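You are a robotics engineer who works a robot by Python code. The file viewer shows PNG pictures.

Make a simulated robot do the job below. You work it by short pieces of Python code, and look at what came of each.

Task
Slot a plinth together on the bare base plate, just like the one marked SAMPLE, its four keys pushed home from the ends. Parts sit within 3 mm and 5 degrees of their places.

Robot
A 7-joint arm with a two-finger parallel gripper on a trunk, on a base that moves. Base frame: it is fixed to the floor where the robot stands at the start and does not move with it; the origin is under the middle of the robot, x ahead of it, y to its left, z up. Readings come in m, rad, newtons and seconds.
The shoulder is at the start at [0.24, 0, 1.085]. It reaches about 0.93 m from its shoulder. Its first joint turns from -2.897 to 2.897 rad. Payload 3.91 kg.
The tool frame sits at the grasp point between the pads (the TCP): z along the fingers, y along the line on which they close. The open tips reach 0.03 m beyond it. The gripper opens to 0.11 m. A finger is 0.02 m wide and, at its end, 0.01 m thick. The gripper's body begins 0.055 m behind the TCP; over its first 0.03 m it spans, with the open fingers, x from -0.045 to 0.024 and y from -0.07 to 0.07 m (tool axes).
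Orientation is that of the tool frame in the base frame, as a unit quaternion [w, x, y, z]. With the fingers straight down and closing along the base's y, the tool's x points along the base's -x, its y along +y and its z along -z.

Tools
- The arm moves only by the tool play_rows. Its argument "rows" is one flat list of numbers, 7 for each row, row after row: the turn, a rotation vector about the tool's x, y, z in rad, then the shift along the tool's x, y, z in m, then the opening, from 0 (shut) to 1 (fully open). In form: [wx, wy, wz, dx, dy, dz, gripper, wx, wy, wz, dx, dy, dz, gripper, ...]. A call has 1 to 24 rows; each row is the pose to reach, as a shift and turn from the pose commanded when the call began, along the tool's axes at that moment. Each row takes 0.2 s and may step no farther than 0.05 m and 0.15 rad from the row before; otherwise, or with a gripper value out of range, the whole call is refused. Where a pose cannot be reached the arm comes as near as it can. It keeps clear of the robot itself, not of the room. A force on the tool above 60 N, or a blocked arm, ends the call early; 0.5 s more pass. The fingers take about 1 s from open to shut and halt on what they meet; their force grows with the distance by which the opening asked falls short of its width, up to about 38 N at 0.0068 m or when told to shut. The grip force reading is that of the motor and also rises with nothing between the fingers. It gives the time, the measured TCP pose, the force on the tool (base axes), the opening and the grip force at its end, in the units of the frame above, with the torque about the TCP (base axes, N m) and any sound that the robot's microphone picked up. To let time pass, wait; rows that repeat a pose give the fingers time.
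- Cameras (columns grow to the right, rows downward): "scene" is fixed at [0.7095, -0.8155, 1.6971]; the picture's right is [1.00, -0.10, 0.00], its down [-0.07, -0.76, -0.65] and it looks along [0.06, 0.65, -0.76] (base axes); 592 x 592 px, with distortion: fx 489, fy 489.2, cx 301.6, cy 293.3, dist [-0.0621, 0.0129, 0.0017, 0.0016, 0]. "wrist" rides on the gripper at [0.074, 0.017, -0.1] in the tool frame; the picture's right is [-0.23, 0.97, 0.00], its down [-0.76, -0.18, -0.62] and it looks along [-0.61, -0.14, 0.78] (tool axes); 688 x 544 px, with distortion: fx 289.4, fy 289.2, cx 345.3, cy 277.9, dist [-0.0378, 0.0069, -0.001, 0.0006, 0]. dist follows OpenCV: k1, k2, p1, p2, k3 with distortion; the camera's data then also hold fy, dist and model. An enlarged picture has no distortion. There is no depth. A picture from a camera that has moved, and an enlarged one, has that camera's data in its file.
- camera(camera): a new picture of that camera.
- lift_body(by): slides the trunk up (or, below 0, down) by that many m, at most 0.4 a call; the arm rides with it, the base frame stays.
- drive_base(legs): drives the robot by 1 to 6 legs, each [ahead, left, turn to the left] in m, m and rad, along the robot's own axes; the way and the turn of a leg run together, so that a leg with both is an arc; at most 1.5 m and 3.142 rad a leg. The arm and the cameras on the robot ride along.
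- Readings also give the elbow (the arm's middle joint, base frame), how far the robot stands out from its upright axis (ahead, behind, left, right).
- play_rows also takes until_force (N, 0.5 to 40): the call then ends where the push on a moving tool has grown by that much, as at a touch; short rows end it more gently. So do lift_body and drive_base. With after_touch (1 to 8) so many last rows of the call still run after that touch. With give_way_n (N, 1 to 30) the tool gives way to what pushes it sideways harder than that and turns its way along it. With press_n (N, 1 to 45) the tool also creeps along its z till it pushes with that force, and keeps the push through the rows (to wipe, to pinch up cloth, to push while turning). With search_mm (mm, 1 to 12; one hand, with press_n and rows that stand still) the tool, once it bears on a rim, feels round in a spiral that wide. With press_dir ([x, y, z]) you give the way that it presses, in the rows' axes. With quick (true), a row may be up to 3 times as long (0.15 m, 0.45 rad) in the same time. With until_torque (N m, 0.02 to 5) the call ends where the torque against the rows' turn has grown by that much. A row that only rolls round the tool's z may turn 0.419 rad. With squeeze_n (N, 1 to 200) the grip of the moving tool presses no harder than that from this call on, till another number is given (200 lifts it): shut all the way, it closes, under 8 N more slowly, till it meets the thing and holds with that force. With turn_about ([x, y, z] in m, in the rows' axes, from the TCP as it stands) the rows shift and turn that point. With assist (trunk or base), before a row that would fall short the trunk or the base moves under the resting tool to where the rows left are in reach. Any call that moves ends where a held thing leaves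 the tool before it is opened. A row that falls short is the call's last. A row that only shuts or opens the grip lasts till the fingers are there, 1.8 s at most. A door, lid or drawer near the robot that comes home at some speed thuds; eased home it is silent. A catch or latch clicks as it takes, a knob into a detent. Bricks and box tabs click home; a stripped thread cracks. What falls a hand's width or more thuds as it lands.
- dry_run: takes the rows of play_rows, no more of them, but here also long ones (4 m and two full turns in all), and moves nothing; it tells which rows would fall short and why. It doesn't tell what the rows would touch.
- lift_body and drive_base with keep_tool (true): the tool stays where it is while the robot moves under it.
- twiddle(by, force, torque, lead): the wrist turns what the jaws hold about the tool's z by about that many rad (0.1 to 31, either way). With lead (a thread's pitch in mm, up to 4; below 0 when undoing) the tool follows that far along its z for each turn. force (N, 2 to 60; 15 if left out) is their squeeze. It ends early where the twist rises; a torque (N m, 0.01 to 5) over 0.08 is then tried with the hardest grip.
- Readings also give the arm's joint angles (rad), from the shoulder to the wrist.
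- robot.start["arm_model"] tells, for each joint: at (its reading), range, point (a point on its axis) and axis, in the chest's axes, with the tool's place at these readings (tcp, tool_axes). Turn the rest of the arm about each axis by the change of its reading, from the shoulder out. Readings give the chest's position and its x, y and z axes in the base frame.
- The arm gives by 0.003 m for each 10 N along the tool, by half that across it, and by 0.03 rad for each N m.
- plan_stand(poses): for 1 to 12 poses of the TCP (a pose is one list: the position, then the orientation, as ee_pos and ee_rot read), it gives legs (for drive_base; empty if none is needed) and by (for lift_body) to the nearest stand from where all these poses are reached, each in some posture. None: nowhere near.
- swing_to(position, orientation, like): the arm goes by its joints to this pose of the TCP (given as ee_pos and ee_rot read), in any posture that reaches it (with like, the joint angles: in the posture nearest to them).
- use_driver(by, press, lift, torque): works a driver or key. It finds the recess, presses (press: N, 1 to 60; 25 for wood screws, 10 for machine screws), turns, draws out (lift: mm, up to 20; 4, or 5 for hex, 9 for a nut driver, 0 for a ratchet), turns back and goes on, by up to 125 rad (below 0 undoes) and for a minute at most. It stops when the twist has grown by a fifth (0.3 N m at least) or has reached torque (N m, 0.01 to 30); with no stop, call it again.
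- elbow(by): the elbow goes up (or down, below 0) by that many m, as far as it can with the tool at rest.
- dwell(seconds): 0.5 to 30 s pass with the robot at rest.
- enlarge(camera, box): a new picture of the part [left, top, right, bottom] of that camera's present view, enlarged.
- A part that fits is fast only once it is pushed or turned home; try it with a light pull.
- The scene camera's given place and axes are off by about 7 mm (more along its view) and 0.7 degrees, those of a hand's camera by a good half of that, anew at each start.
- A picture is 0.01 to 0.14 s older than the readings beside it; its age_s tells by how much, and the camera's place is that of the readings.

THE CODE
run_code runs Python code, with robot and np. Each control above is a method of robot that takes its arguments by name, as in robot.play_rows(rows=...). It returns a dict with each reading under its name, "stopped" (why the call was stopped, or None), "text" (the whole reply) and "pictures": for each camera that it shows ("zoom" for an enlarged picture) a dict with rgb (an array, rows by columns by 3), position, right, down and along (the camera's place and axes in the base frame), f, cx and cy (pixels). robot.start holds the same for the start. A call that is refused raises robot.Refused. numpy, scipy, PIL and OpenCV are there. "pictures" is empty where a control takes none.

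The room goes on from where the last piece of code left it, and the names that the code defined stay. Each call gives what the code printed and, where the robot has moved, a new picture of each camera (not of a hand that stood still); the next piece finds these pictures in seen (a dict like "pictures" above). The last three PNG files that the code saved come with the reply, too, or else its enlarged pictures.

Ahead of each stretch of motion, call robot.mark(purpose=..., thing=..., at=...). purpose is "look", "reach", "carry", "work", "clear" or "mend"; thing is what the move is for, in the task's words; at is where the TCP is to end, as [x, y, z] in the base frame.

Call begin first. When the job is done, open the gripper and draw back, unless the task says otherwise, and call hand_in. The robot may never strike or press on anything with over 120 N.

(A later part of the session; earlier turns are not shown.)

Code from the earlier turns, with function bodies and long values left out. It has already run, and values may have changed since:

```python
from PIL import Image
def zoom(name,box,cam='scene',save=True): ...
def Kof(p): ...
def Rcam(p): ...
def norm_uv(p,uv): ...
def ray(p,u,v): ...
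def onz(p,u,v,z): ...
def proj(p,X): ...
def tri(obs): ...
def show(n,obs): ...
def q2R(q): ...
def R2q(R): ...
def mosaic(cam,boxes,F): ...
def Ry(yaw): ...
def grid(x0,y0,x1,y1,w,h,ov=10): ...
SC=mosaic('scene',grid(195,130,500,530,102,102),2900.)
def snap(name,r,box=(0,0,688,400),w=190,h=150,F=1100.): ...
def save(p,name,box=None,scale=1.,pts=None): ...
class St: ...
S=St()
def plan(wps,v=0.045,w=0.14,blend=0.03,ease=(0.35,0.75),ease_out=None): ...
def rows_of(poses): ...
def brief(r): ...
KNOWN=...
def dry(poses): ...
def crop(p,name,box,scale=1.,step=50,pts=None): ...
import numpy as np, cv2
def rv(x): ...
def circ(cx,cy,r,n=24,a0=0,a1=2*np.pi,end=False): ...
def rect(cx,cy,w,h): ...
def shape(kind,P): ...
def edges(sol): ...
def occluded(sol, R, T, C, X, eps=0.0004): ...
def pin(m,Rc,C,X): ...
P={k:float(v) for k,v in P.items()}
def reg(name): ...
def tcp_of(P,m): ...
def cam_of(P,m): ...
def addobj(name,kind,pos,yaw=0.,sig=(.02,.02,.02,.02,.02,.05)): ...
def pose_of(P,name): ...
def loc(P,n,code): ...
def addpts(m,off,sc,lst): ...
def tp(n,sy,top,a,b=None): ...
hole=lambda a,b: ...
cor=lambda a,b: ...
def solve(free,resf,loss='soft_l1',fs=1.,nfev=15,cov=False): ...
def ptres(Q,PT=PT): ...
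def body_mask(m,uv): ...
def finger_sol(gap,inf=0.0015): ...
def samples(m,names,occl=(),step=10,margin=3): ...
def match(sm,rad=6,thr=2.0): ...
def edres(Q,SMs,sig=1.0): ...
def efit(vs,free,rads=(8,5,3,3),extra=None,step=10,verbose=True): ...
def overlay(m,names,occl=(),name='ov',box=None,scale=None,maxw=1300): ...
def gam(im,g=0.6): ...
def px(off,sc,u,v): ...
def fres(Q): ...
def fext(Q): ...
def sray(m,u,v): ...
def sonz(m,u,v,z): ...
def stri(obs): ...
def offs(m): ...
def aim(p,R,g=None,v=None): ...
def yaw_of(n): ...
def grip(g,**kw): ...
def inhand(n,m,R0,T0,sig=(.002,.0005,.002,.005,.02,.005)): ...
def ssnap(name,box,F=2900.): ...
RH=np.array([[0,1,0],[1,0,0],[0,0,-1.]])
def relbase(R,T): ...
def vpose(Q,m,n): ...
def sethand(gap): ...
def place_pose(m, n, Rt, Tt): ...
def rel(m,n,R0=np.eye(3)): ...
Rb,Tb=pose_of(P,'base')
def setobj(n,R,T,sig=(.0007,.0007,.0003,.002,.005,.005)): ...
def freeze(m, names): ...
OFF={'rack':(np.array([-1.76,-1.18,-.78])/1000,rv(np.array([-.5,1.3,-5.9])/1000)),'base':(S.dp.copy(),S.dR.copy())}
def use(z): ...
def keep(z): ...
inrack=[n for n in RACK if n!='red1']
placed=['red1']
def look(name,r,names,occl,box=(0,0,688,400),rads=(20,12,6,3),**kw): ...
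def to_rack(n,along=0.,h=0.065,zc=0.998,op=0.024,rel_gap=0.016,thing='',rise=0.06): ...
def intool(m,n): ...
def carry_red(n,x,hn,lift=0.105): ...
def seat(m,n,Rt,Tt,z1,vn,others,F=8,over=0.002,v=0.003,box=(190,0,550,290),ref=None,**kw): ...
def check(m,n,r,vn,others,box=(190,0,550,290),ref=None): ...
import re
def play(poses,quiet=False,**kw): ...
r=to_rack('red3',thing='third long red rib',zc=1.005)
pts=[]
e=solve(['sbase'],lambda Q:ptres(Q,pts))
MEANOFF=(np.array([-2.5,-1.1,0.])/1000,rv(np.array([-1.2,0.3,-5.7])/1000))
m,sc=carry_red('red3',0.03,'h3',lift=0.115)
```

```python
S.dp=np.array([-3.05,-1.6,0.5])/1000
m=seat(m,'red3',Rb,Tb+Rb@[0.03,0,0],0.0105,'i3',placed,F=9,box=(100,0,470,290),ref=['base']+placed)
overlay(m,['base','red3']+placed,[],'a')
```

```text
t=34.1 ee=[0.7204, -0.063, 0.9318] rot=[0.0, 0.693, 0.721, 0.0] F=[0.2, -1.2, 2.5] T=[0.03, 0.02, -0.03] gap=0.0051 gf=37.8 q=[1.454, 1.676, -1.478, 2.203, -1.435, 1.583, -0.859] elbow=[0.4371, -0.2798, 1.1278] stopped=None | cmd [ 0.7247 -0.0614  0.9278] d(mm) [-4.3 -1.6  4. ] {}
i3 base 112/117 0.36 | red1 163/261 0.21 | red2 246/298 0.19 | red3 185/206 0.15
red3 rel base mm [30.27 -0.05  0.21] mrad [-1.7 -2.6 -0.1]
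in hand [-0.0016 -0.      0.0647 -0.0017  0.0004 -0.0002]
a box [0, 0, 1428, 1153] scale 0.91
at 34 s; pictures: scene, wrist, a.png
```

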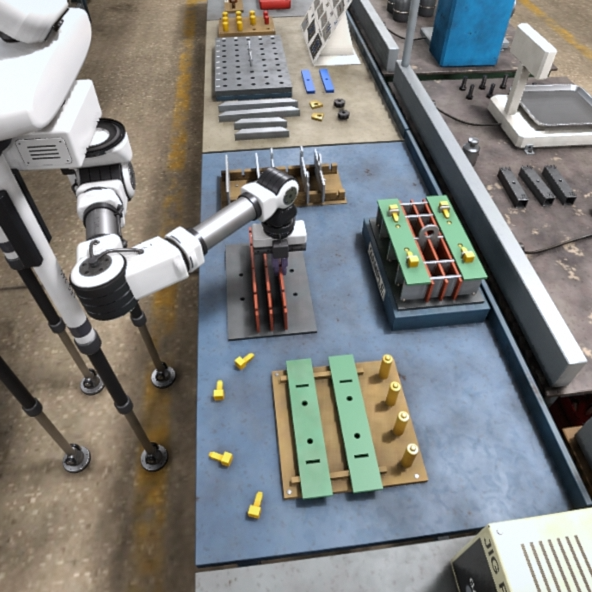

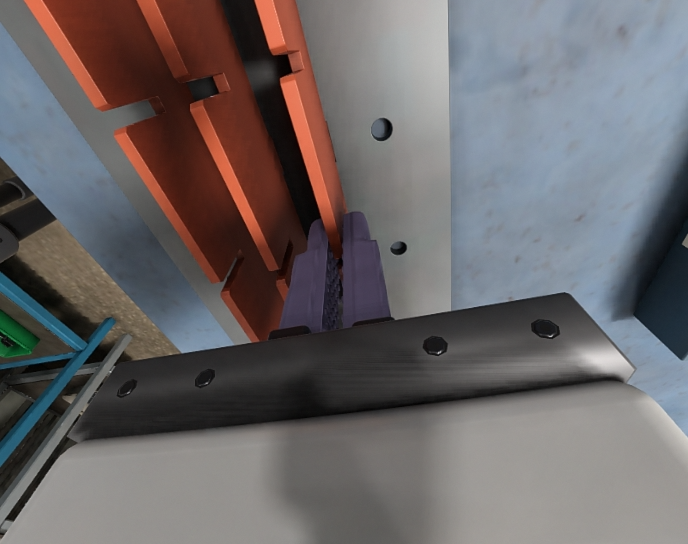

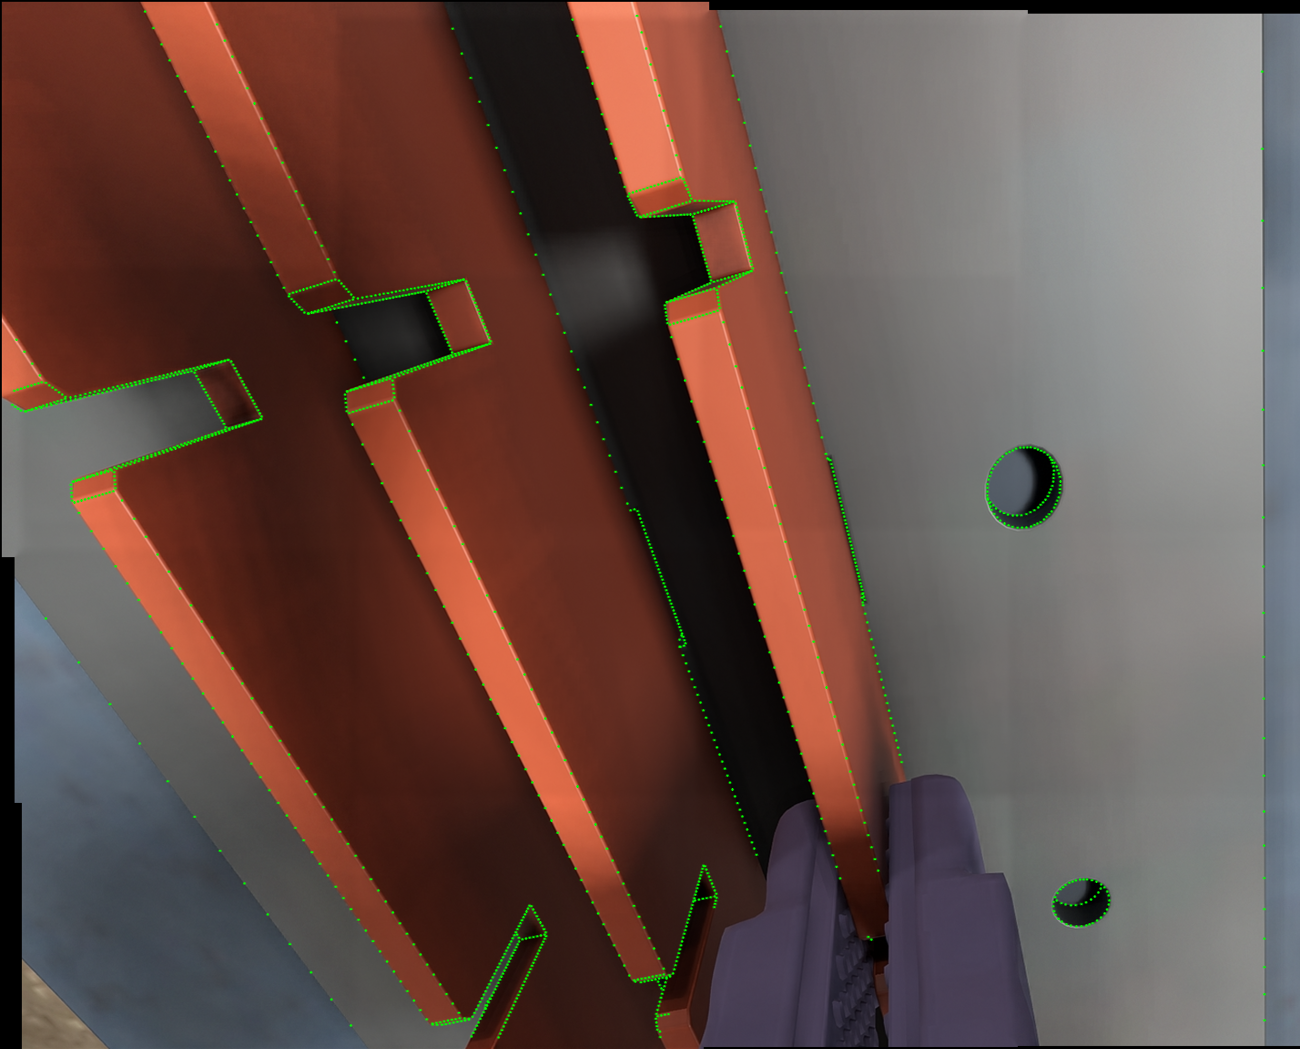

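```python
setobj('red3',Rb,Tb+Rb@[.0302,0,0]);placed.append('red3')
def blank(): Image.new('RGB',(8,8)).save('a.png')
r=to_rack('eye',h=0.095,thing='cross rib with the eye',zc=1.01,op=0.022)
m=look('g4',r,inrack,['rack'],box=(100,0,640,290));offs(m)
S.ih=intool(m,'eye')
overlay(m,inrack,['rack'],'a',scale=.5)
```

```text
t=35.3 ee=[0.7206, -0.0628, 0.9319] rot=[0.0, 0.693, 0.721, 0.0] F=[0.1, 0.0, -0.5] T=[0.0, -0.01, -0.01] gap=0.0158 gf=0.0 q=[1.454, 1.677, -1.478, 2.203, -1.433, 1.583, -0.859] elbow=[0.4371, -0.2798, 1.1278] stopped=None | cmd [ 0.7247 -0.0614  0.9278] d(mm) [-4.1 -1.4  4.1] {'mean force': [0.06, 0.26, -1.62]}
t=38.7 ee=[0.85, 0.3, 0.9683] rot=[0.001, 0.691, 0.723, 0.001] F=[-0.4, 0.4, 0.2] T=[0.01, 0.01, 0.0] gap=0.0219 gf=0.1 q=[0.377, 1.829, -1.599, 1.618, -1.314, 1.532, -0.386] elbow=[0.6988, -0.0262, 1.1751] stopped=None | cmd [0.851  0.3019 0.9652] d(mm) [-1.  -1.9  3.1] {}
g4 plain2 17/17 1.00 | lug1 203/204 0.29 | lug2 324/331 0.27 | eye 295/315 0.44
offset mm [-2.21 -1.12  1.49] mrad [-0.   0.7 -2. ]
eye in tool mm [ 0.07  0.03 96.49] mrad [ 0.9 -0.5  4.8]
a box [0, 63, 1086, 1157] scale 0.5
at 39 s; pictures: scene, wrist, a.png
```

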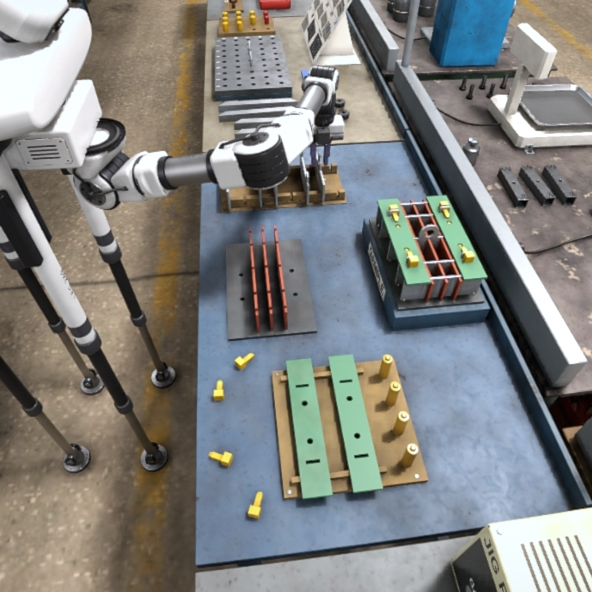

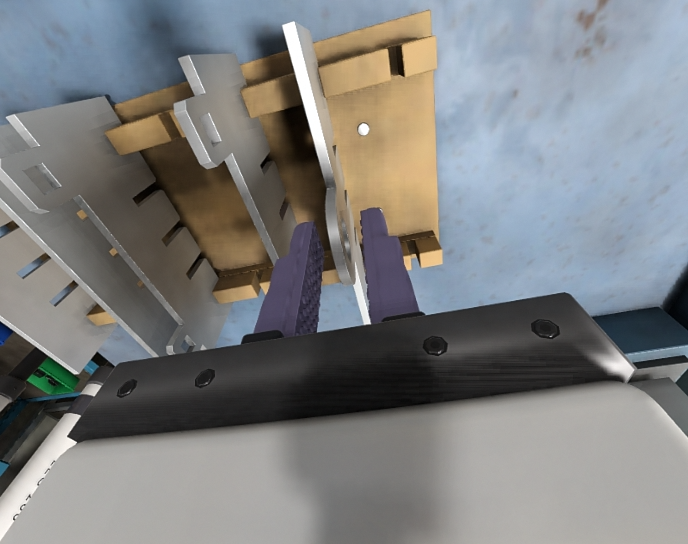

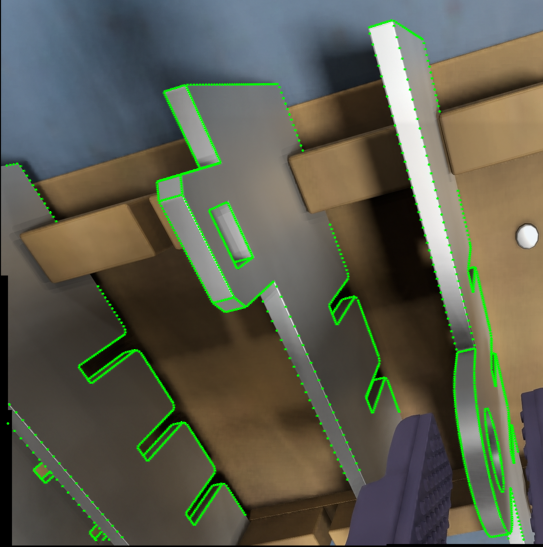

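```python
RQ=rv([0,0,-np.pi/2])
def carry_cross(n,y,hn,lift=0.105,zh=0.068,over=0.035):
    r=grip(0.0);assert 0.001<r['finger_gap']<0.007
    inrack.remove(n);S.Rrel=RQ
    Rb,Tb=pose_of(P,'base');RB=Ry(-np.pi+yaw_of('base'))
    D=Tb+Rb@[0,y,0]-RB@[S.ih[1][0],0,S.ih[1][2]]
    robot.mark(purpose='carry',thing=S.thing,at=list(D))
    up=(S.p+[0,0,lift],S.R.copy(),0,0.035);use('cross')
    ps=plan([up,aim(D+[0,0,zh+over],RB,0),aim(D+[0,0,zh],RB,0,0.025)],blend=[0.04,0.03])
    r=play(ps)
    m=snap(hn,r,box=(0,0,688,330));reg(hn)
    k=inhand(n,m,RH,[S.ih[1][0],0,S.ih[1][2]],sig=(.001,.0003,.0005,.003,.005,.003))
    efit([(m,['base']+placed,[n])],[hn],rads=(20,12,6,3),verbose=False)
    sc=ssnap(hn,(215,225,317,327));sc['link']=m;sethand(m['gap'])
    efit([(m,['base',n]+placed,[]),(sc,[n],['hand']+placed)],[hn,k],rads=(8,5,3,3))
    print(P[k]);offs(m);rel(m,n,RQ);return m,sc
OFF['cross']=(np.array([-2.9,-1.5,0.5])/1000,MEANOFF[1])
m,sc=carry_cross('eye',0,'h4')
overlay(m,['base','eye']+placed,[],'a');overlay(sc,['base','eye']+placed,['hand'],'b',scale=1.7)
```

```text
t=39.5 ee=[0.85, 0.2998, 0.9684] rot=[0.001, 0.691, 0.722, 0.001] F=[-0.3, 0.5, 0.1] T=[-0.01, 0.01, -0.05] gap=0.0050 gf=38.1 q=[0.377, 1.829, -1.597, 1.618, -1.314, 1.532, -0.384] elbow=[0.6988, -0.0262, 1.1751] stopped=None | cmd [0.851  0.3019 0.9652] d(mm) [-1.  -2.1  3.2] {'mean force': [-0.15, 0.15, 0.37]}
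t=43.5 ee=[0.6913, -0.0651, 1.0305] rot=[-0.001, 1.0, 0.02, 0.001] F=[0.1, 0.1, -4.5] T=[-0.02, 0.01, 0.02] gap=0.0050 gf=38.0 q=[1.574, 1.909, -1.286, 2.206, -1.133, 1.585, 0.641] elbow=[0.3905, -0.2664, 1.2151] stopped=None | cmd [ 0.6946 -0.0643  1.0299] d(mm) [-3.3 -0.8  0.6] {}
h4 base 194/207 0.42 | eye 216/223 0.25 | red1 445/449 0.17 | red2 495/501 0.27 | red3 535/540 0.34
scene_h4 eye 183/194 0.28
[ 0.0003 -0.      0.0964 -0.0003  0.0008  0.0006]
offset mm [-3.44 -1.53  0.09] mrad [ 0.8 -1.1 -5.3]
eye rel base mm [-0.12  0.21 67.71] mrad [ 1.6 -2.2 -0.1]
a box [508, 0, 2229, 1120] scale 0.755
b box [17, 21, 606, 606] scale 1.7
at 44 s; pictures: scene, wrist, a.png, b.png
```

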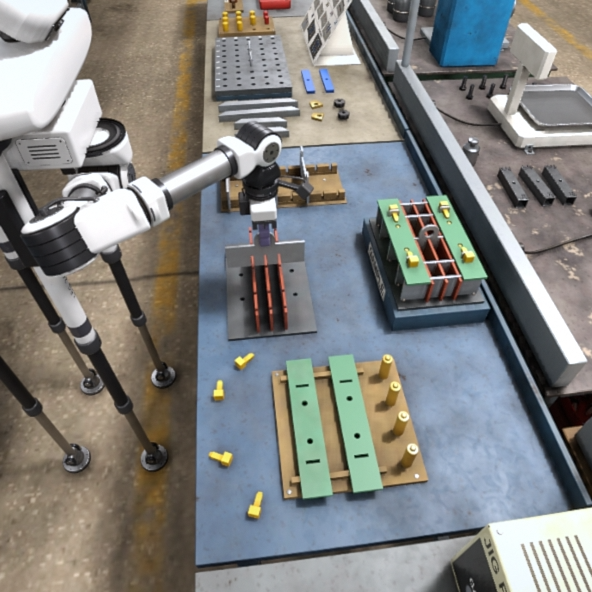

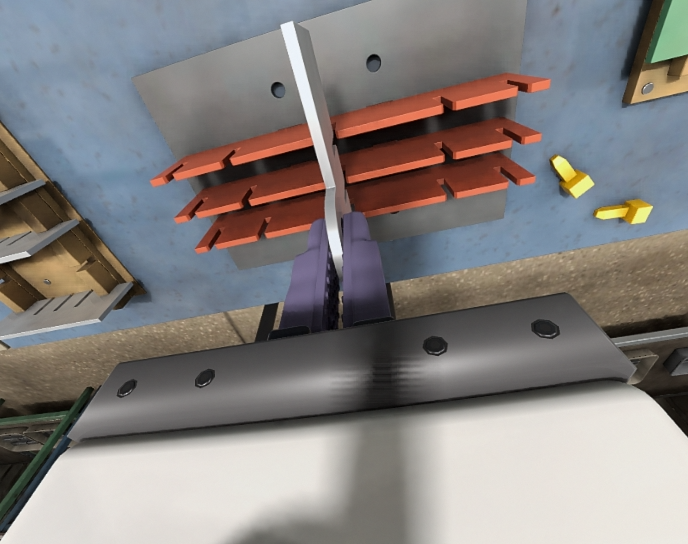

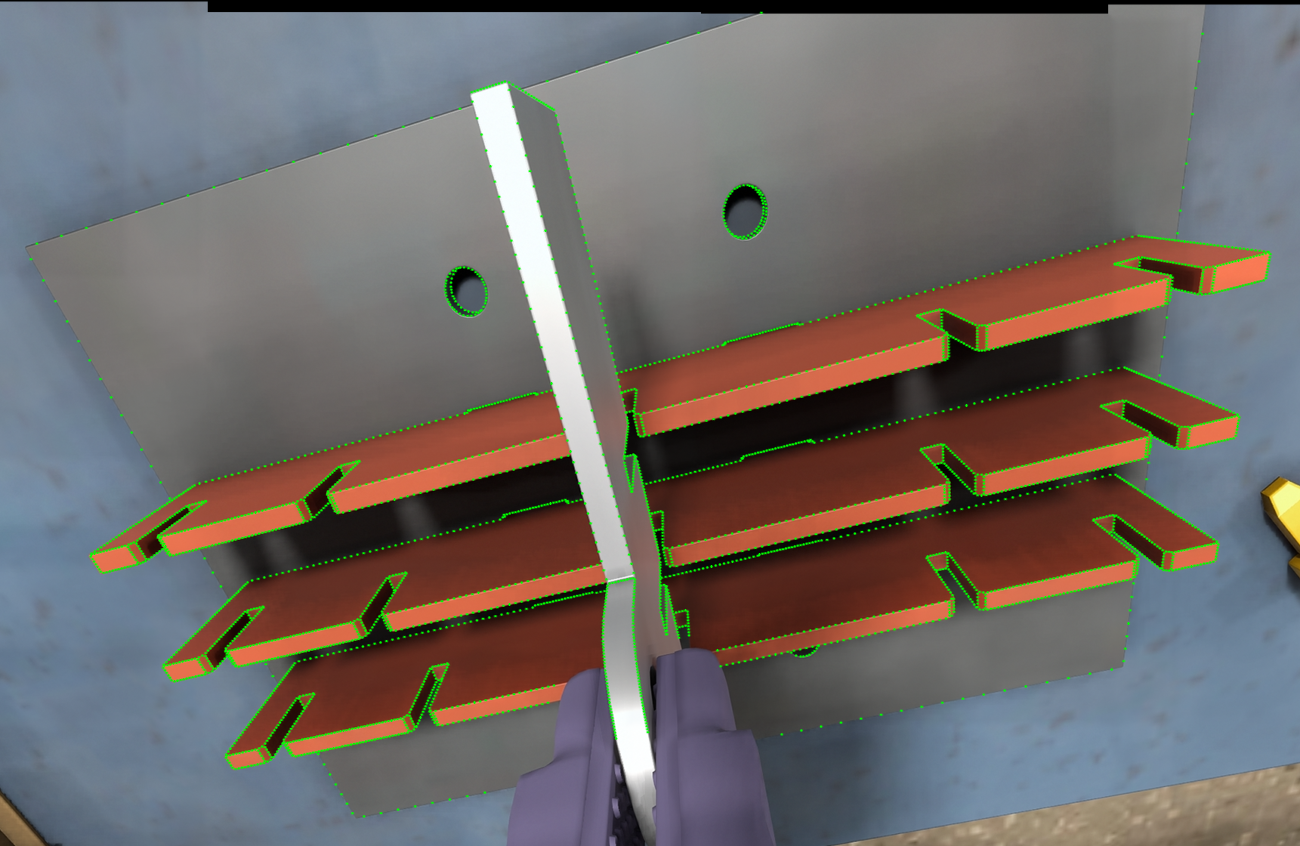

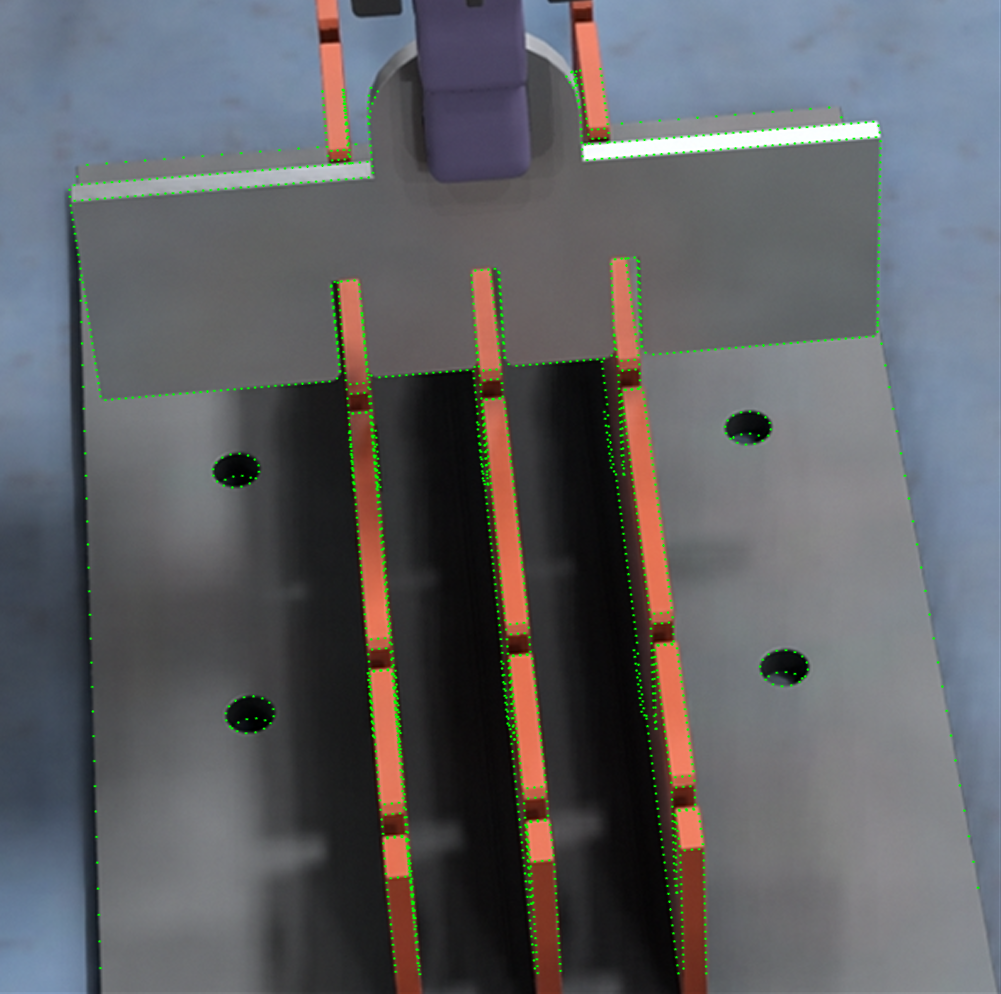

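```python
def seat(m,n,Rt,Tt,z1,vn,others,F=8,over=0.002,v=0.003,box=(190,0,550,290),ref=None,**kw):
    p1,R1=place_pose(m,n,Rt,Tt)
    ps=plan([aim(p1+[0,0,z1],R1,None,0.005),aim(p1+[0,0,-over],R1,None,v)],blend=0,ease=(),ease_out=(0.6,))
    r=play(ps,until_force=F,**kw)
    return check(m,n,r,vn,others,box,ref)
S.dp=np.array([-3.25,-1.5,0.3])/1000
m=seat(m,'eye',Rb@RQ,Tb+Rb@[0,0,0],0.063,'i4',placed,F=10,v=0.005,box=(100,0,640,290),ref=['base']+placed)
overlay(m,['base','eye']+placed,[],'a')
```

```text
t=46.7 ee=[0.6916, -0.0663, 0.9627] rot=[0.0, 1.0, 0.02, 0.001] F=[-0.3, -0.1, 2.3] T=[-0.02, 0.01, -0.02] gap=0.0051 gf=38.3 q=[1.559, 1.845, -1.445, 2.271, -1.283, 1.487, 0.674] elbow=[0.3983, -0.276, 1.1866] stopped=None | cmd [ 0.6947 -0.0644  0.96  ] d(mm) [-3.1 -1.9  2.7] {}
i4 base 154/158 0.73 | red1 347/351 0.42 | red2 624/644 0.30 | red3 704/714 0.40 | eye 184/187 0.31
eye rel base mm [-0.36 -0.01  0.33] mrad [1.4 0.3 1.1]
in hand [ 0.     -0.0001  0.0966 -0.0001 -0.0018  0.0005]
a box [0, 0, 2162, 1157] scale 0.601
at 47 s; pictures: scene, wrist, a.png
```

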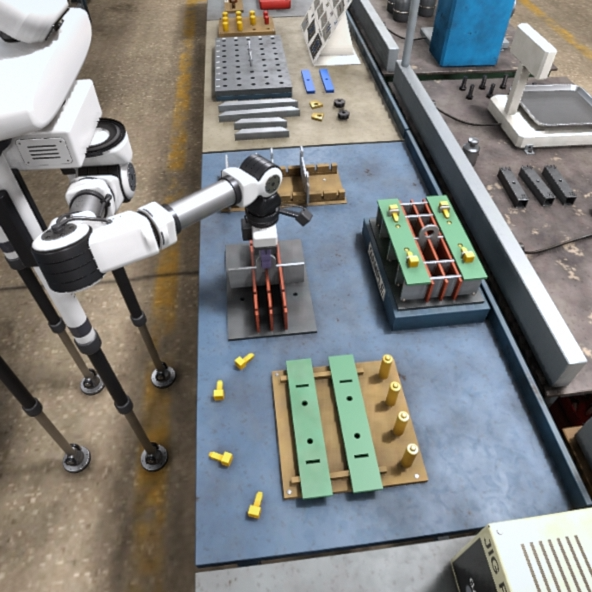

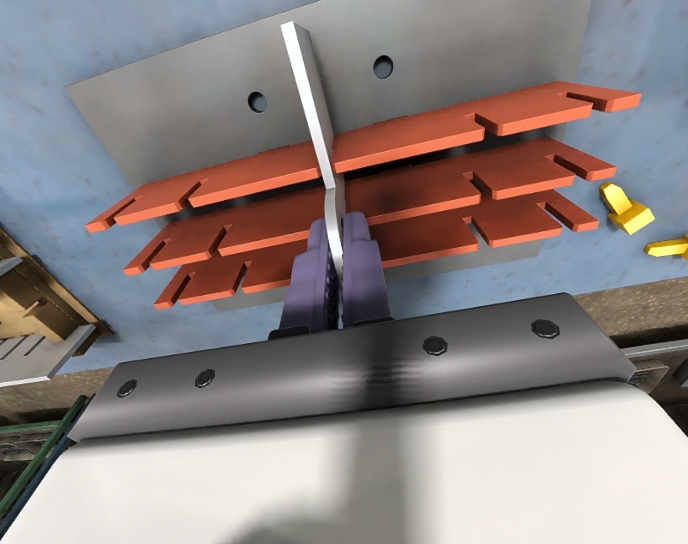

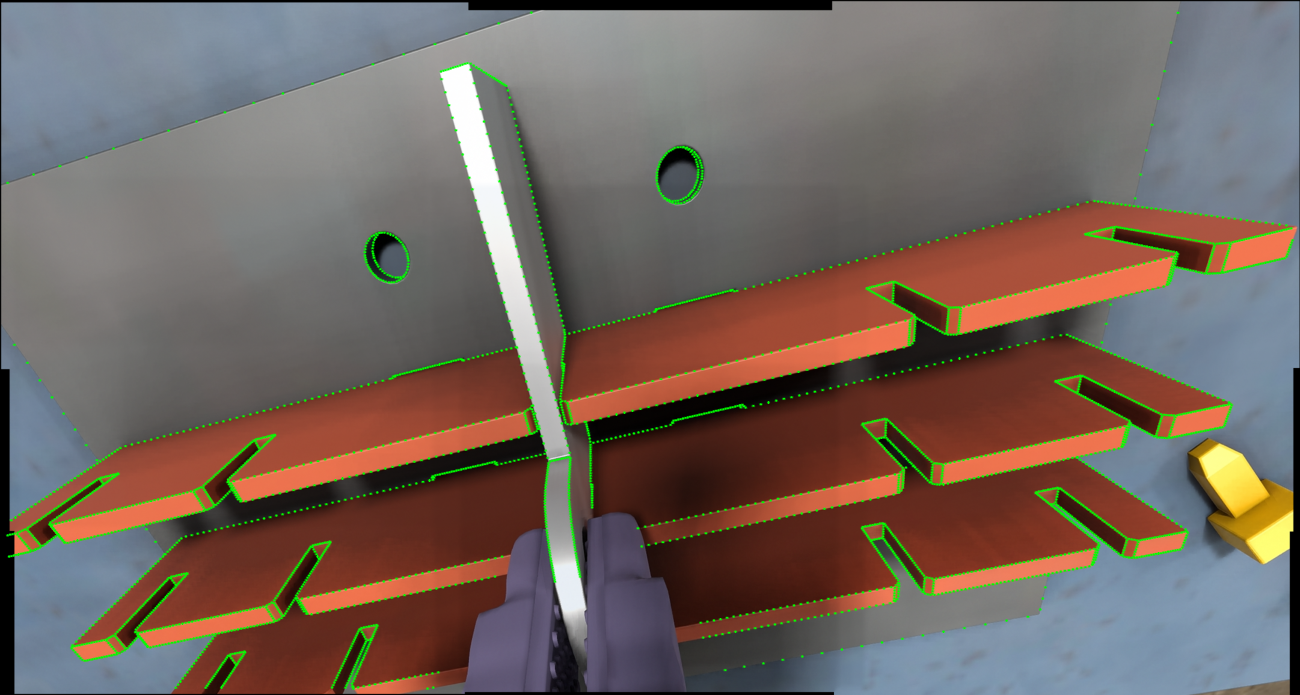

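```python
setobj('eye',Rb@RQ,Tb+Rb@[-.0003,0,0]);placed.append('eye')
OFF['cross']=(np.array([-3.3,-1.5,0.3])/1000,rv(np.array([0.3,-0.5,-5.3])/1000))
r=to_rack('lug2',along=-0.015,h=0.07,thing='lugged cross rib',zc=1.0,op=0.022,rise=0.065)
m=look('g5',r,inrack,['rack'],box=(100,0,640,290));offs(m)
S.ih=intool(m,'lug2')
overlay(m,inrack,['rack'],'a',scale=.5)
```

```text
t=47.9 ee=[0.6916, -0.0663, 0.9627] rot=[-0.001, 1.0, 0.02, 0.001] F=[-0.2, -0.3, 0.2] T=[-0.03, 0.01, -0.03] gap=0.0160 gf=0.1 q=[1.56, 1.845, -1.445, 2.271, -1.283, 1.487, 0.674] elbow=[0.3966, -0.2774, 1.1884] stopped=None | cmd [ 0.6947 -0.0644  0.96  ] d(mm) [-3.1 -1.9  2.7] {'mean force': [0.11, 0.1, -0.89]}
t=51.9 ee=[0.8059, 0.2824, 0.9392] rot=[0.0, 0.69, 0.723, 0.0] F=[1.5, -0.9, 0.3] T=[-0.02, 0.0, -0.01] gap=0.0221 gf=0.0 q=[0.466, 1.768, -1.574, 1.812, -1.379, 1.52, -0.278] elbow=[0.6892, -0.0598, 1.1576] stopped=None | cmd [0.8096 0.2852 0.9402] d(mm) [-3.7 -2.8 -1. ] {}
g5 plain2 38/38 1.12 | lug1 233/236 0.22 | lug2 331/350 0.27
offset mm [-2.74 -1.71 -0.49] mrad [ 0.4  2.7 -2.1]
lug2 in tool mm [15.6   0.84 69.52] mrad [-1.4 -1.1  4.7]
a box [0, 0, 1074, 1157] scale 0.5
at 52 s; pictures: scene, wrist, a.png
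```

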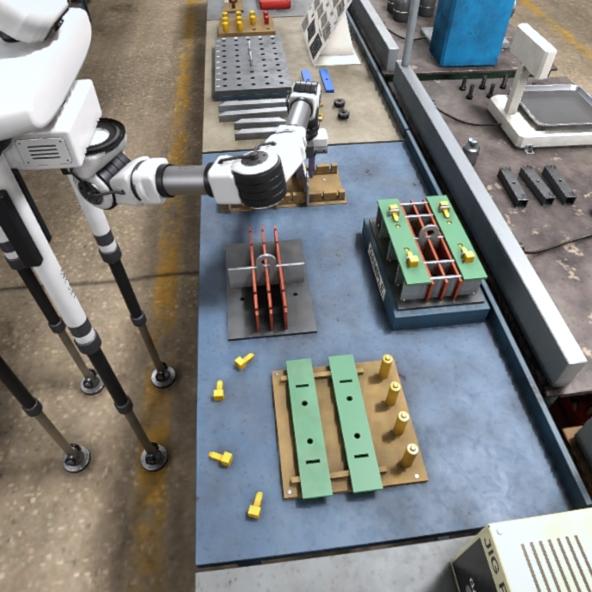

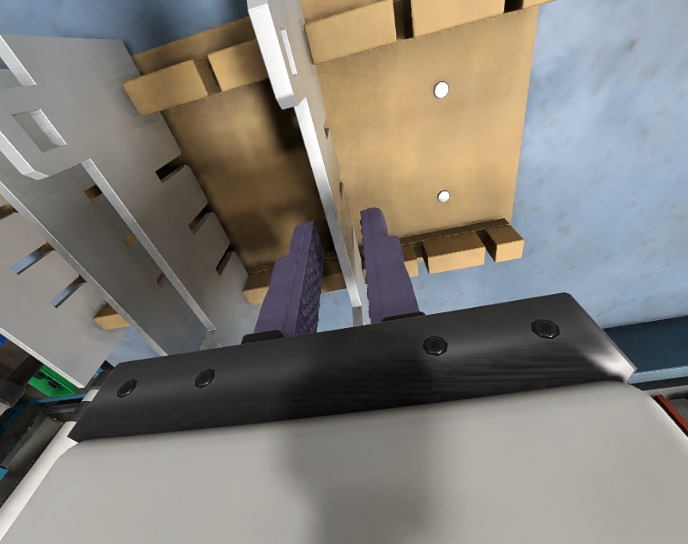

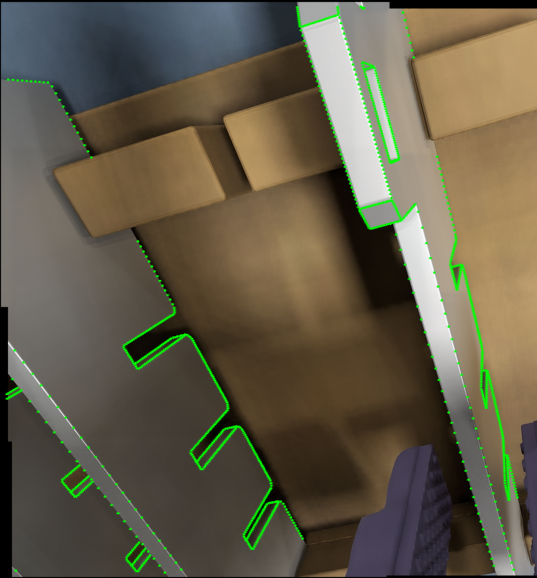

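```python
OFF['rack']=(np.array([-2.3,-1.2,0.1])/1000,rv(np.array([-0.5,0.8,-4.0])/1000))
m,sc=carry_cross('lug2',-0.075,'h5',lift=0.115,over=0.047)
overlay(m,['base','lug2']+placed,[],'a');overlay(sc,['base','lug2']+placed,['hand'],'b',scale=1.7)
```

```text
t=52.7 ee=[0.8063, 0.2822, 0.9391] rot=[0.0, 0.691, 0.723, 0.0] F=[1.4, -0.4, -0.1] T=[0.03, -0.05, -0.02] gap=0.0046 gf=38.2 q=[0.466, 1.768, -1.574, 1.812, -1.381, 1.52, -0.276] elbow=[0.6892, -0.0598, 1.1576] stopped=None | cmd [0.8096 0.2852 0.9402] d(mm) [-3.3 -3.  -1.1] {'mean force': [0.18, 0.15, -0.17]}
t=56.8 ee=[0.6785, -0.1413, 1.0044] rot=[-0.001, 1.0, 0.021, -0.001] F=[0.2, 0.5, -5.3] T=[-0.02, 0.07, 0.02] gap=0.0044 gf=37.7 q=[1.707, 1.822, -1.347, 2.161, -1.237, 1.613, 0.445] elbow=[0.3449, -0.2778, 1.1806] stopped=None | cmd [ 0.6825 -0.1399  1.0031] d(mm) [-4.  -1.4  1.3] {}
h5 base 165/168 0.67 | lug2 289/309 0.35 | red1 429/437 0.25 | red2 486/491 0.26 | red3 519/540 0.27 | eye 355/362 0.45
scene_h5 lug2 172/197 0.40
[0.0159 0.     0.0689 0.0002 0.0002 0.0015]
offset mm [-4.15 -0.78 -0.13] mrad [ 2.7  2.7 -2. ]
lug2 rel base mm [ -0.73 -74.04  68.12] mrad [2.7 3.  1.8]
a box [0, 0, 1786, 1213] scale 0.728
b box [20, 43, 606, 606] scale 1.7
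at 57 s; pictures: scene, wrist, a.png, b.png
```

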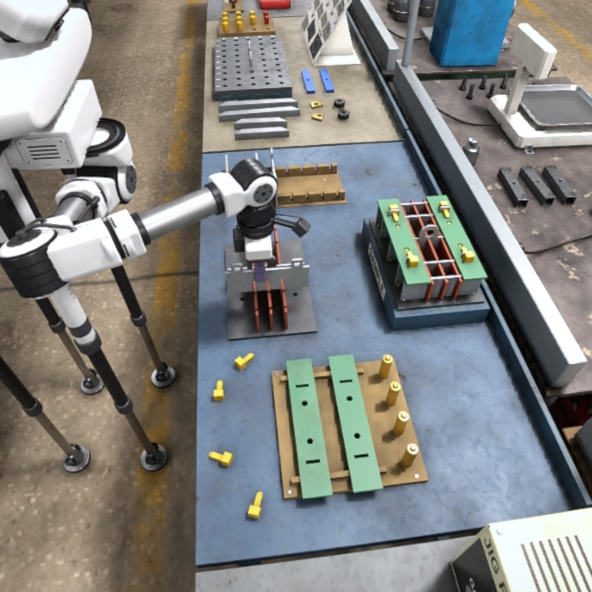

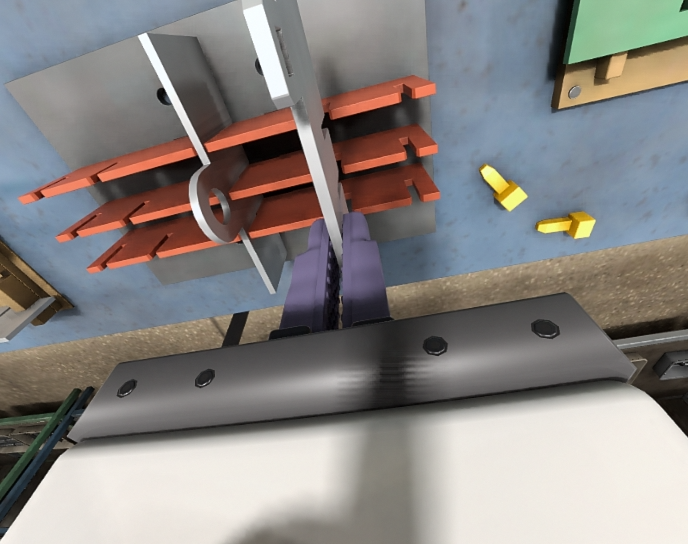

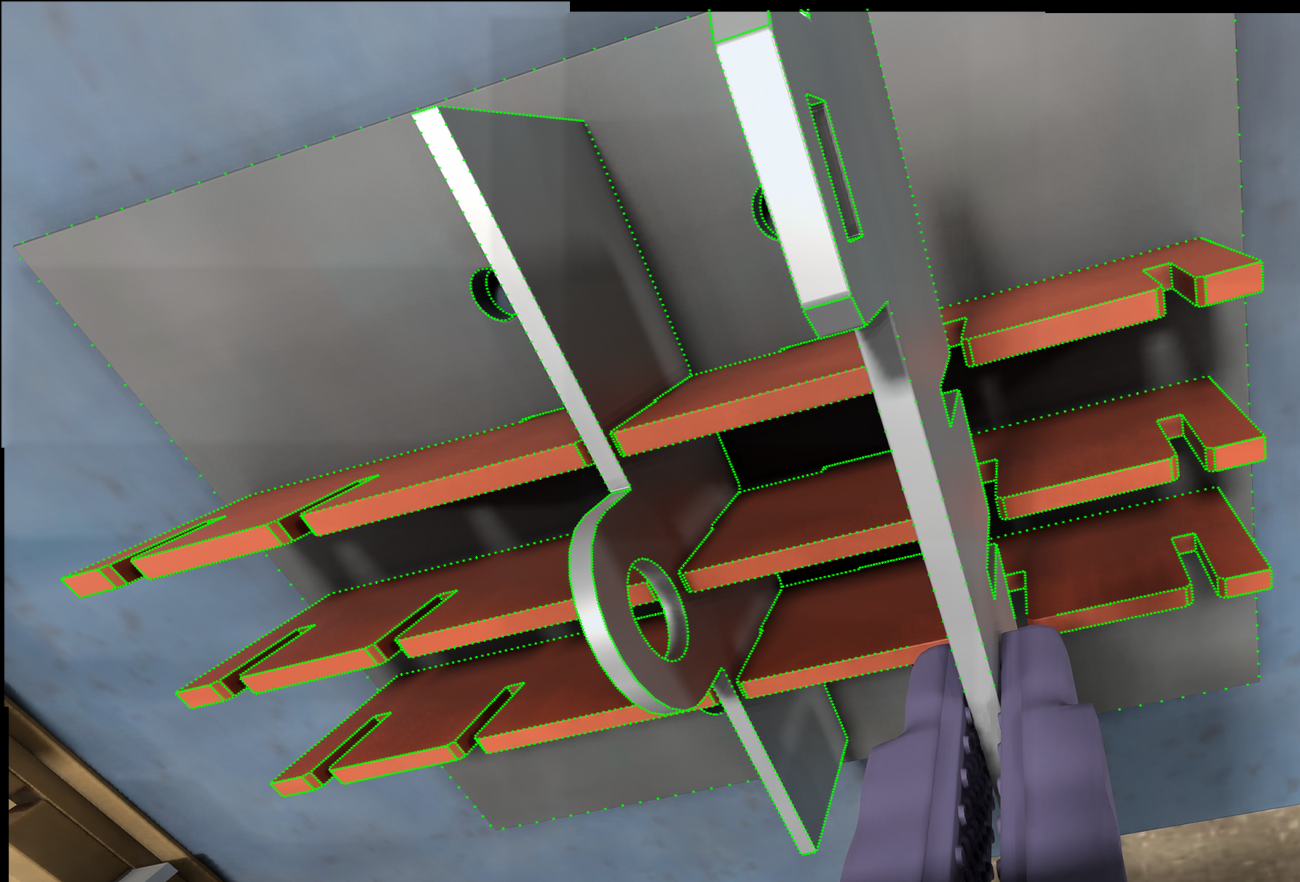

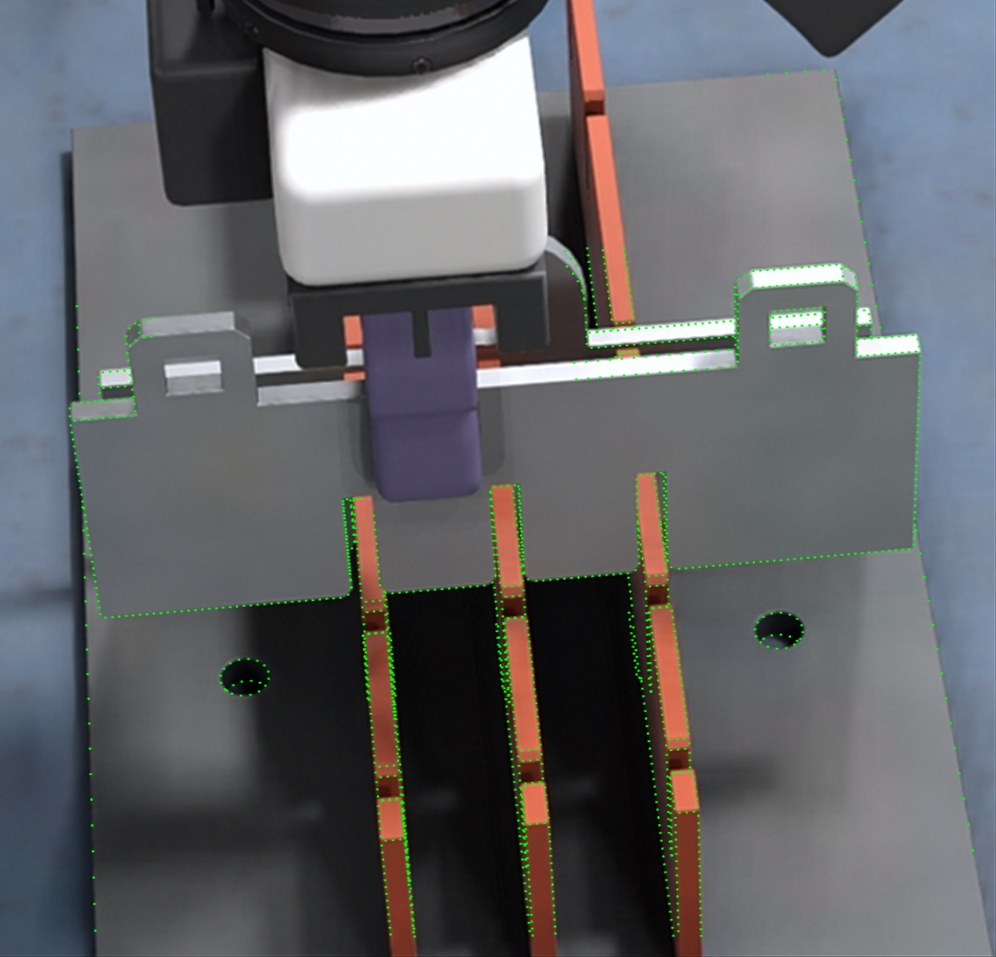

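```python
S.dp=np.array([-3.85,-1.1,0.])/1000;S.dR=rv(np.array([1.8,1.8,-3])/1000)
m=seat(m,'lug2',Rb@RQ,Tb+Rb@[0,-.075,0],0.063,'i5',placed,F=10,v=0.005,box=(100,0,640,290),ref=['base']+placed)
overlay(m,['base','lug2']+placed,[],'a',scale=.55)
```

```text
t=60.0 ee=[0.6787, -0.1409, 0.9367] rot=[-0.001, 1.0, 0.021, 0.001] F=[0.8, -0.2, 2.0] T=[0.02, -0.08, 0.06] gap=0.0044 gf=38.3 q=[1.702, 1.747, -1.499, 2.21, -1.386, 1.52, 0.464] elbow=[0.3467, -0.2844, 1.1519] stopped=None | cmd [ 0.6828 -0.1403  0.9328] d(mm) [-4.1 -0.6  3.9] {}
i5 base 82/84 0.64 | red1 143/144 0.87 | red2 362/381 0.53 | red3 389/404 0.43 | eye 221/229 1.01 | lug2 245/259 0.29
lug2 rel base mm [ -0.03 -75.33   0.45] mrad [ 1.5 -1.9  2.1]
in hand [ 0.0159 -0.      0.0692  0.0002 -0.0002  0.0014]
a box [0, 0, 1554, 1157] scale 0.55
at 60 s; pictures: scene, wrist, a.png
```

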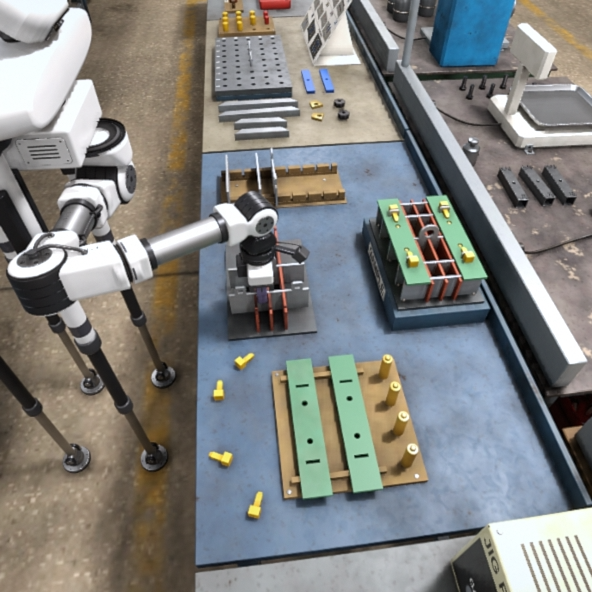

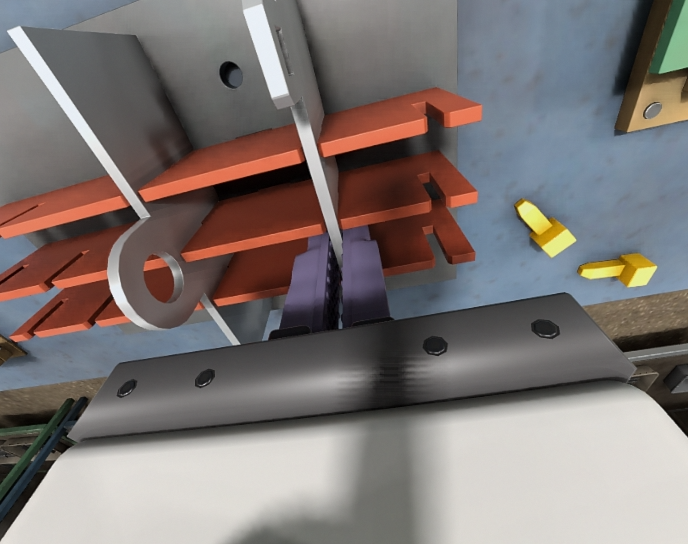

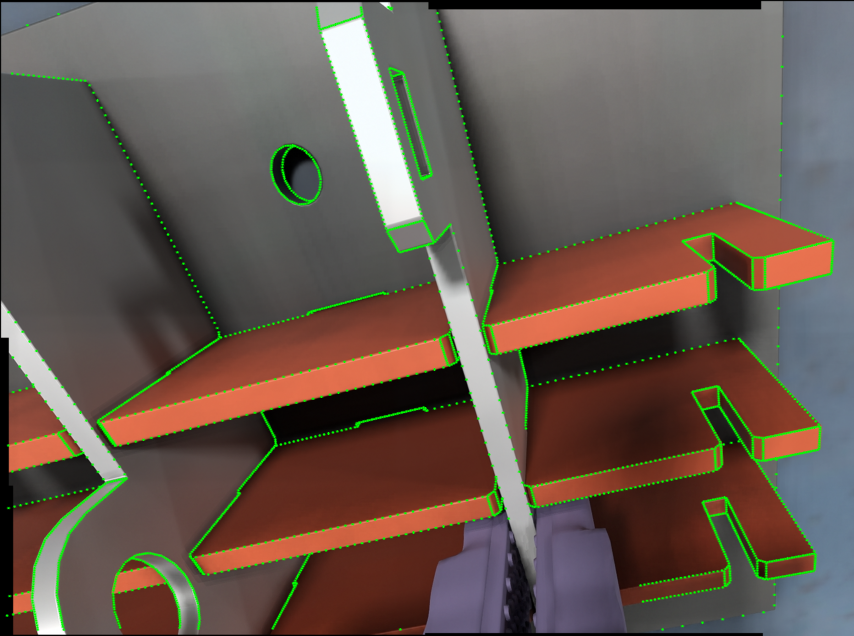

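```python
setobj('lug2',Rb@RQ,Tb+Rb@[0,-.0753,0]);placed.append('lug2')
OFF['cross']=(np.array([-3.5,-1.3,0.3])/1000,rv(np.array([1.0,0.5,-4])/1000))
r=to_rack('lug1',along=-0.0155,h=0.07,thing='second lugged cross rib',zc=1.0,op=0.022,rise=0.08)
m=look('g6',r,inrack,['rack'],box=(100,0,470,290));offs(m)
S.ih=intool(m,'lug1')
overlay(m,inrack,['rack'],'a',scale=.5)
```

```text
t=61.2 ee=[0.6787, -0.141, 0.9367] rot=[-0.001, 1.0, 0.021, 0.001] F=[0.0, -0.1, -0.1] T=[0.01, 0.03, 0.03] gap=0.0157 gf=0.0 q=[1.702, 1.747, -1.499, 2.21, -1.386, 1.52, 0.464] elbow=[0.3464, -0.2909, 1.1525] stopped=None | cmd [ 0.6828 -0.1403  0.9328] d(mm) [-4.1 -0.7  3.9] {'mean force': [-0.06, -0.11, -0.46]}
t=65.2 ee=[0.7248, 0.2806, 0.9411] rot=[-0.001, 0.693, 0.721, 0.001] F=[-0.4, 0.8, -0.4] T=[-0.01, -0.01, 0.01] gap=0.0214 gf=0.1 q=[0.527, 1.806, -1.546, 2.077, -1.353, 1.477, -0.072] elbow=[0.6797, -0.0765, 1.1696] stopped=None | cmd [0.7258 0.2815 0.9401] d(mm) [-1.  -0.9  1. ] {}
g6 plain1 161/165 0.23 | plain2 195/201 1.61 | lug1 339/356 0.34
offset mm [-1.07 -0.73 -0.18] mrad [ 1.4  2.6 -4.5]
lug1 in tool mm [14.94 -1.27 69.75] mrad [ 0.2 -2.  -0.5]
a box [0, 0, 1065, 1153] scale 0.5
at 65 s; pictures: scene, wrist, a.png
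```

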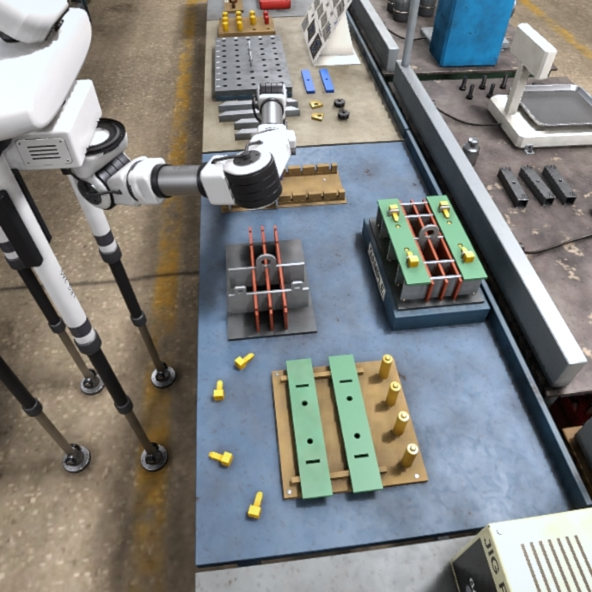

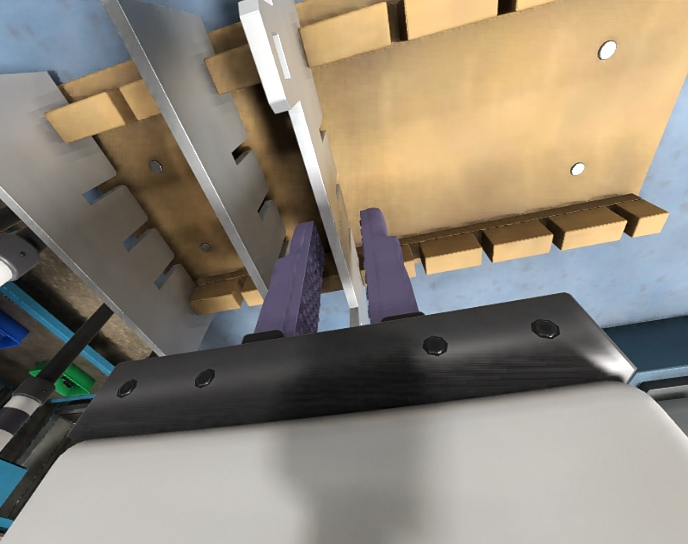

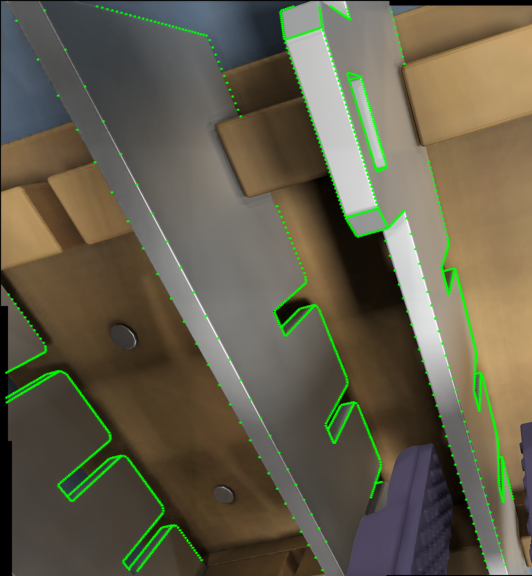

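```python
m,sc=carry_cross('lug1',0.075,'h6',lift=0.09,over=0.025)
overlay(m,['base','lug1']+placed,[],'a',scale=.5)
```

```text
t=66.2 ee=[0.7244, 0.2808, 0.9412] rot=[-0.002, 0.693, 0.721, 0.001] F=[-0.6, 1.5, -0.4] T=[-0.02, 0.01, 0.02] gap=0.0048 gf=37.9 q=[0.527, 1.806, -1.545, 2.077, -1.351, 1.477, -0.072] elbow=[0.6797, -0.0765, 1.1696] stopped=None | cmd [0.7258 0.2815 0.9401] d(mm) [-1.4 -0.7  1.1] {'mean force': [-0.34, -0.12, 0.04]}
t=70.1 ee=[0.6741, 0.0083, 1.0053] rot=[0.0, 1.0, 0.022, -0.001] F=[-0.9, 0.5, -3.6] T=[-0.01, 0.05, 0.03] gap=0.0048 gf=38.3 q=[1.435, 1.869, -1.29, 2.342, -1.164, 1.557, 0.902] elbow=[0.4392, -0.2641, 1.201] stopped=None | cmd [0.6772 0.0098 1.0034] d(mm) [-3.1 -1.5  1.9] {}
h6 base 163/175 0.59 | lug1 301/316 0.32 | red1 464/476 0.63 | red2 491/497 0.26 | red3 463/492 0.44 | eye 314/319 0.47 | lug2 270/284 0.83
scene_h6 lug1 96/106 0.28
[ 0.0148 -0.      0.0696  0.0007  0.0003  0.0011]
offset mm [-2.17 -2.    0.25] mrad [0.8 2.4 0.4]
lug1 rel base mm [ 1.   74.34 68.09] mrad [0.6 1.7 3.3]
a box [753, 0, 2753, 1097] scale 0.5
at 70 s; pictures: scene, wrist, a.png
```

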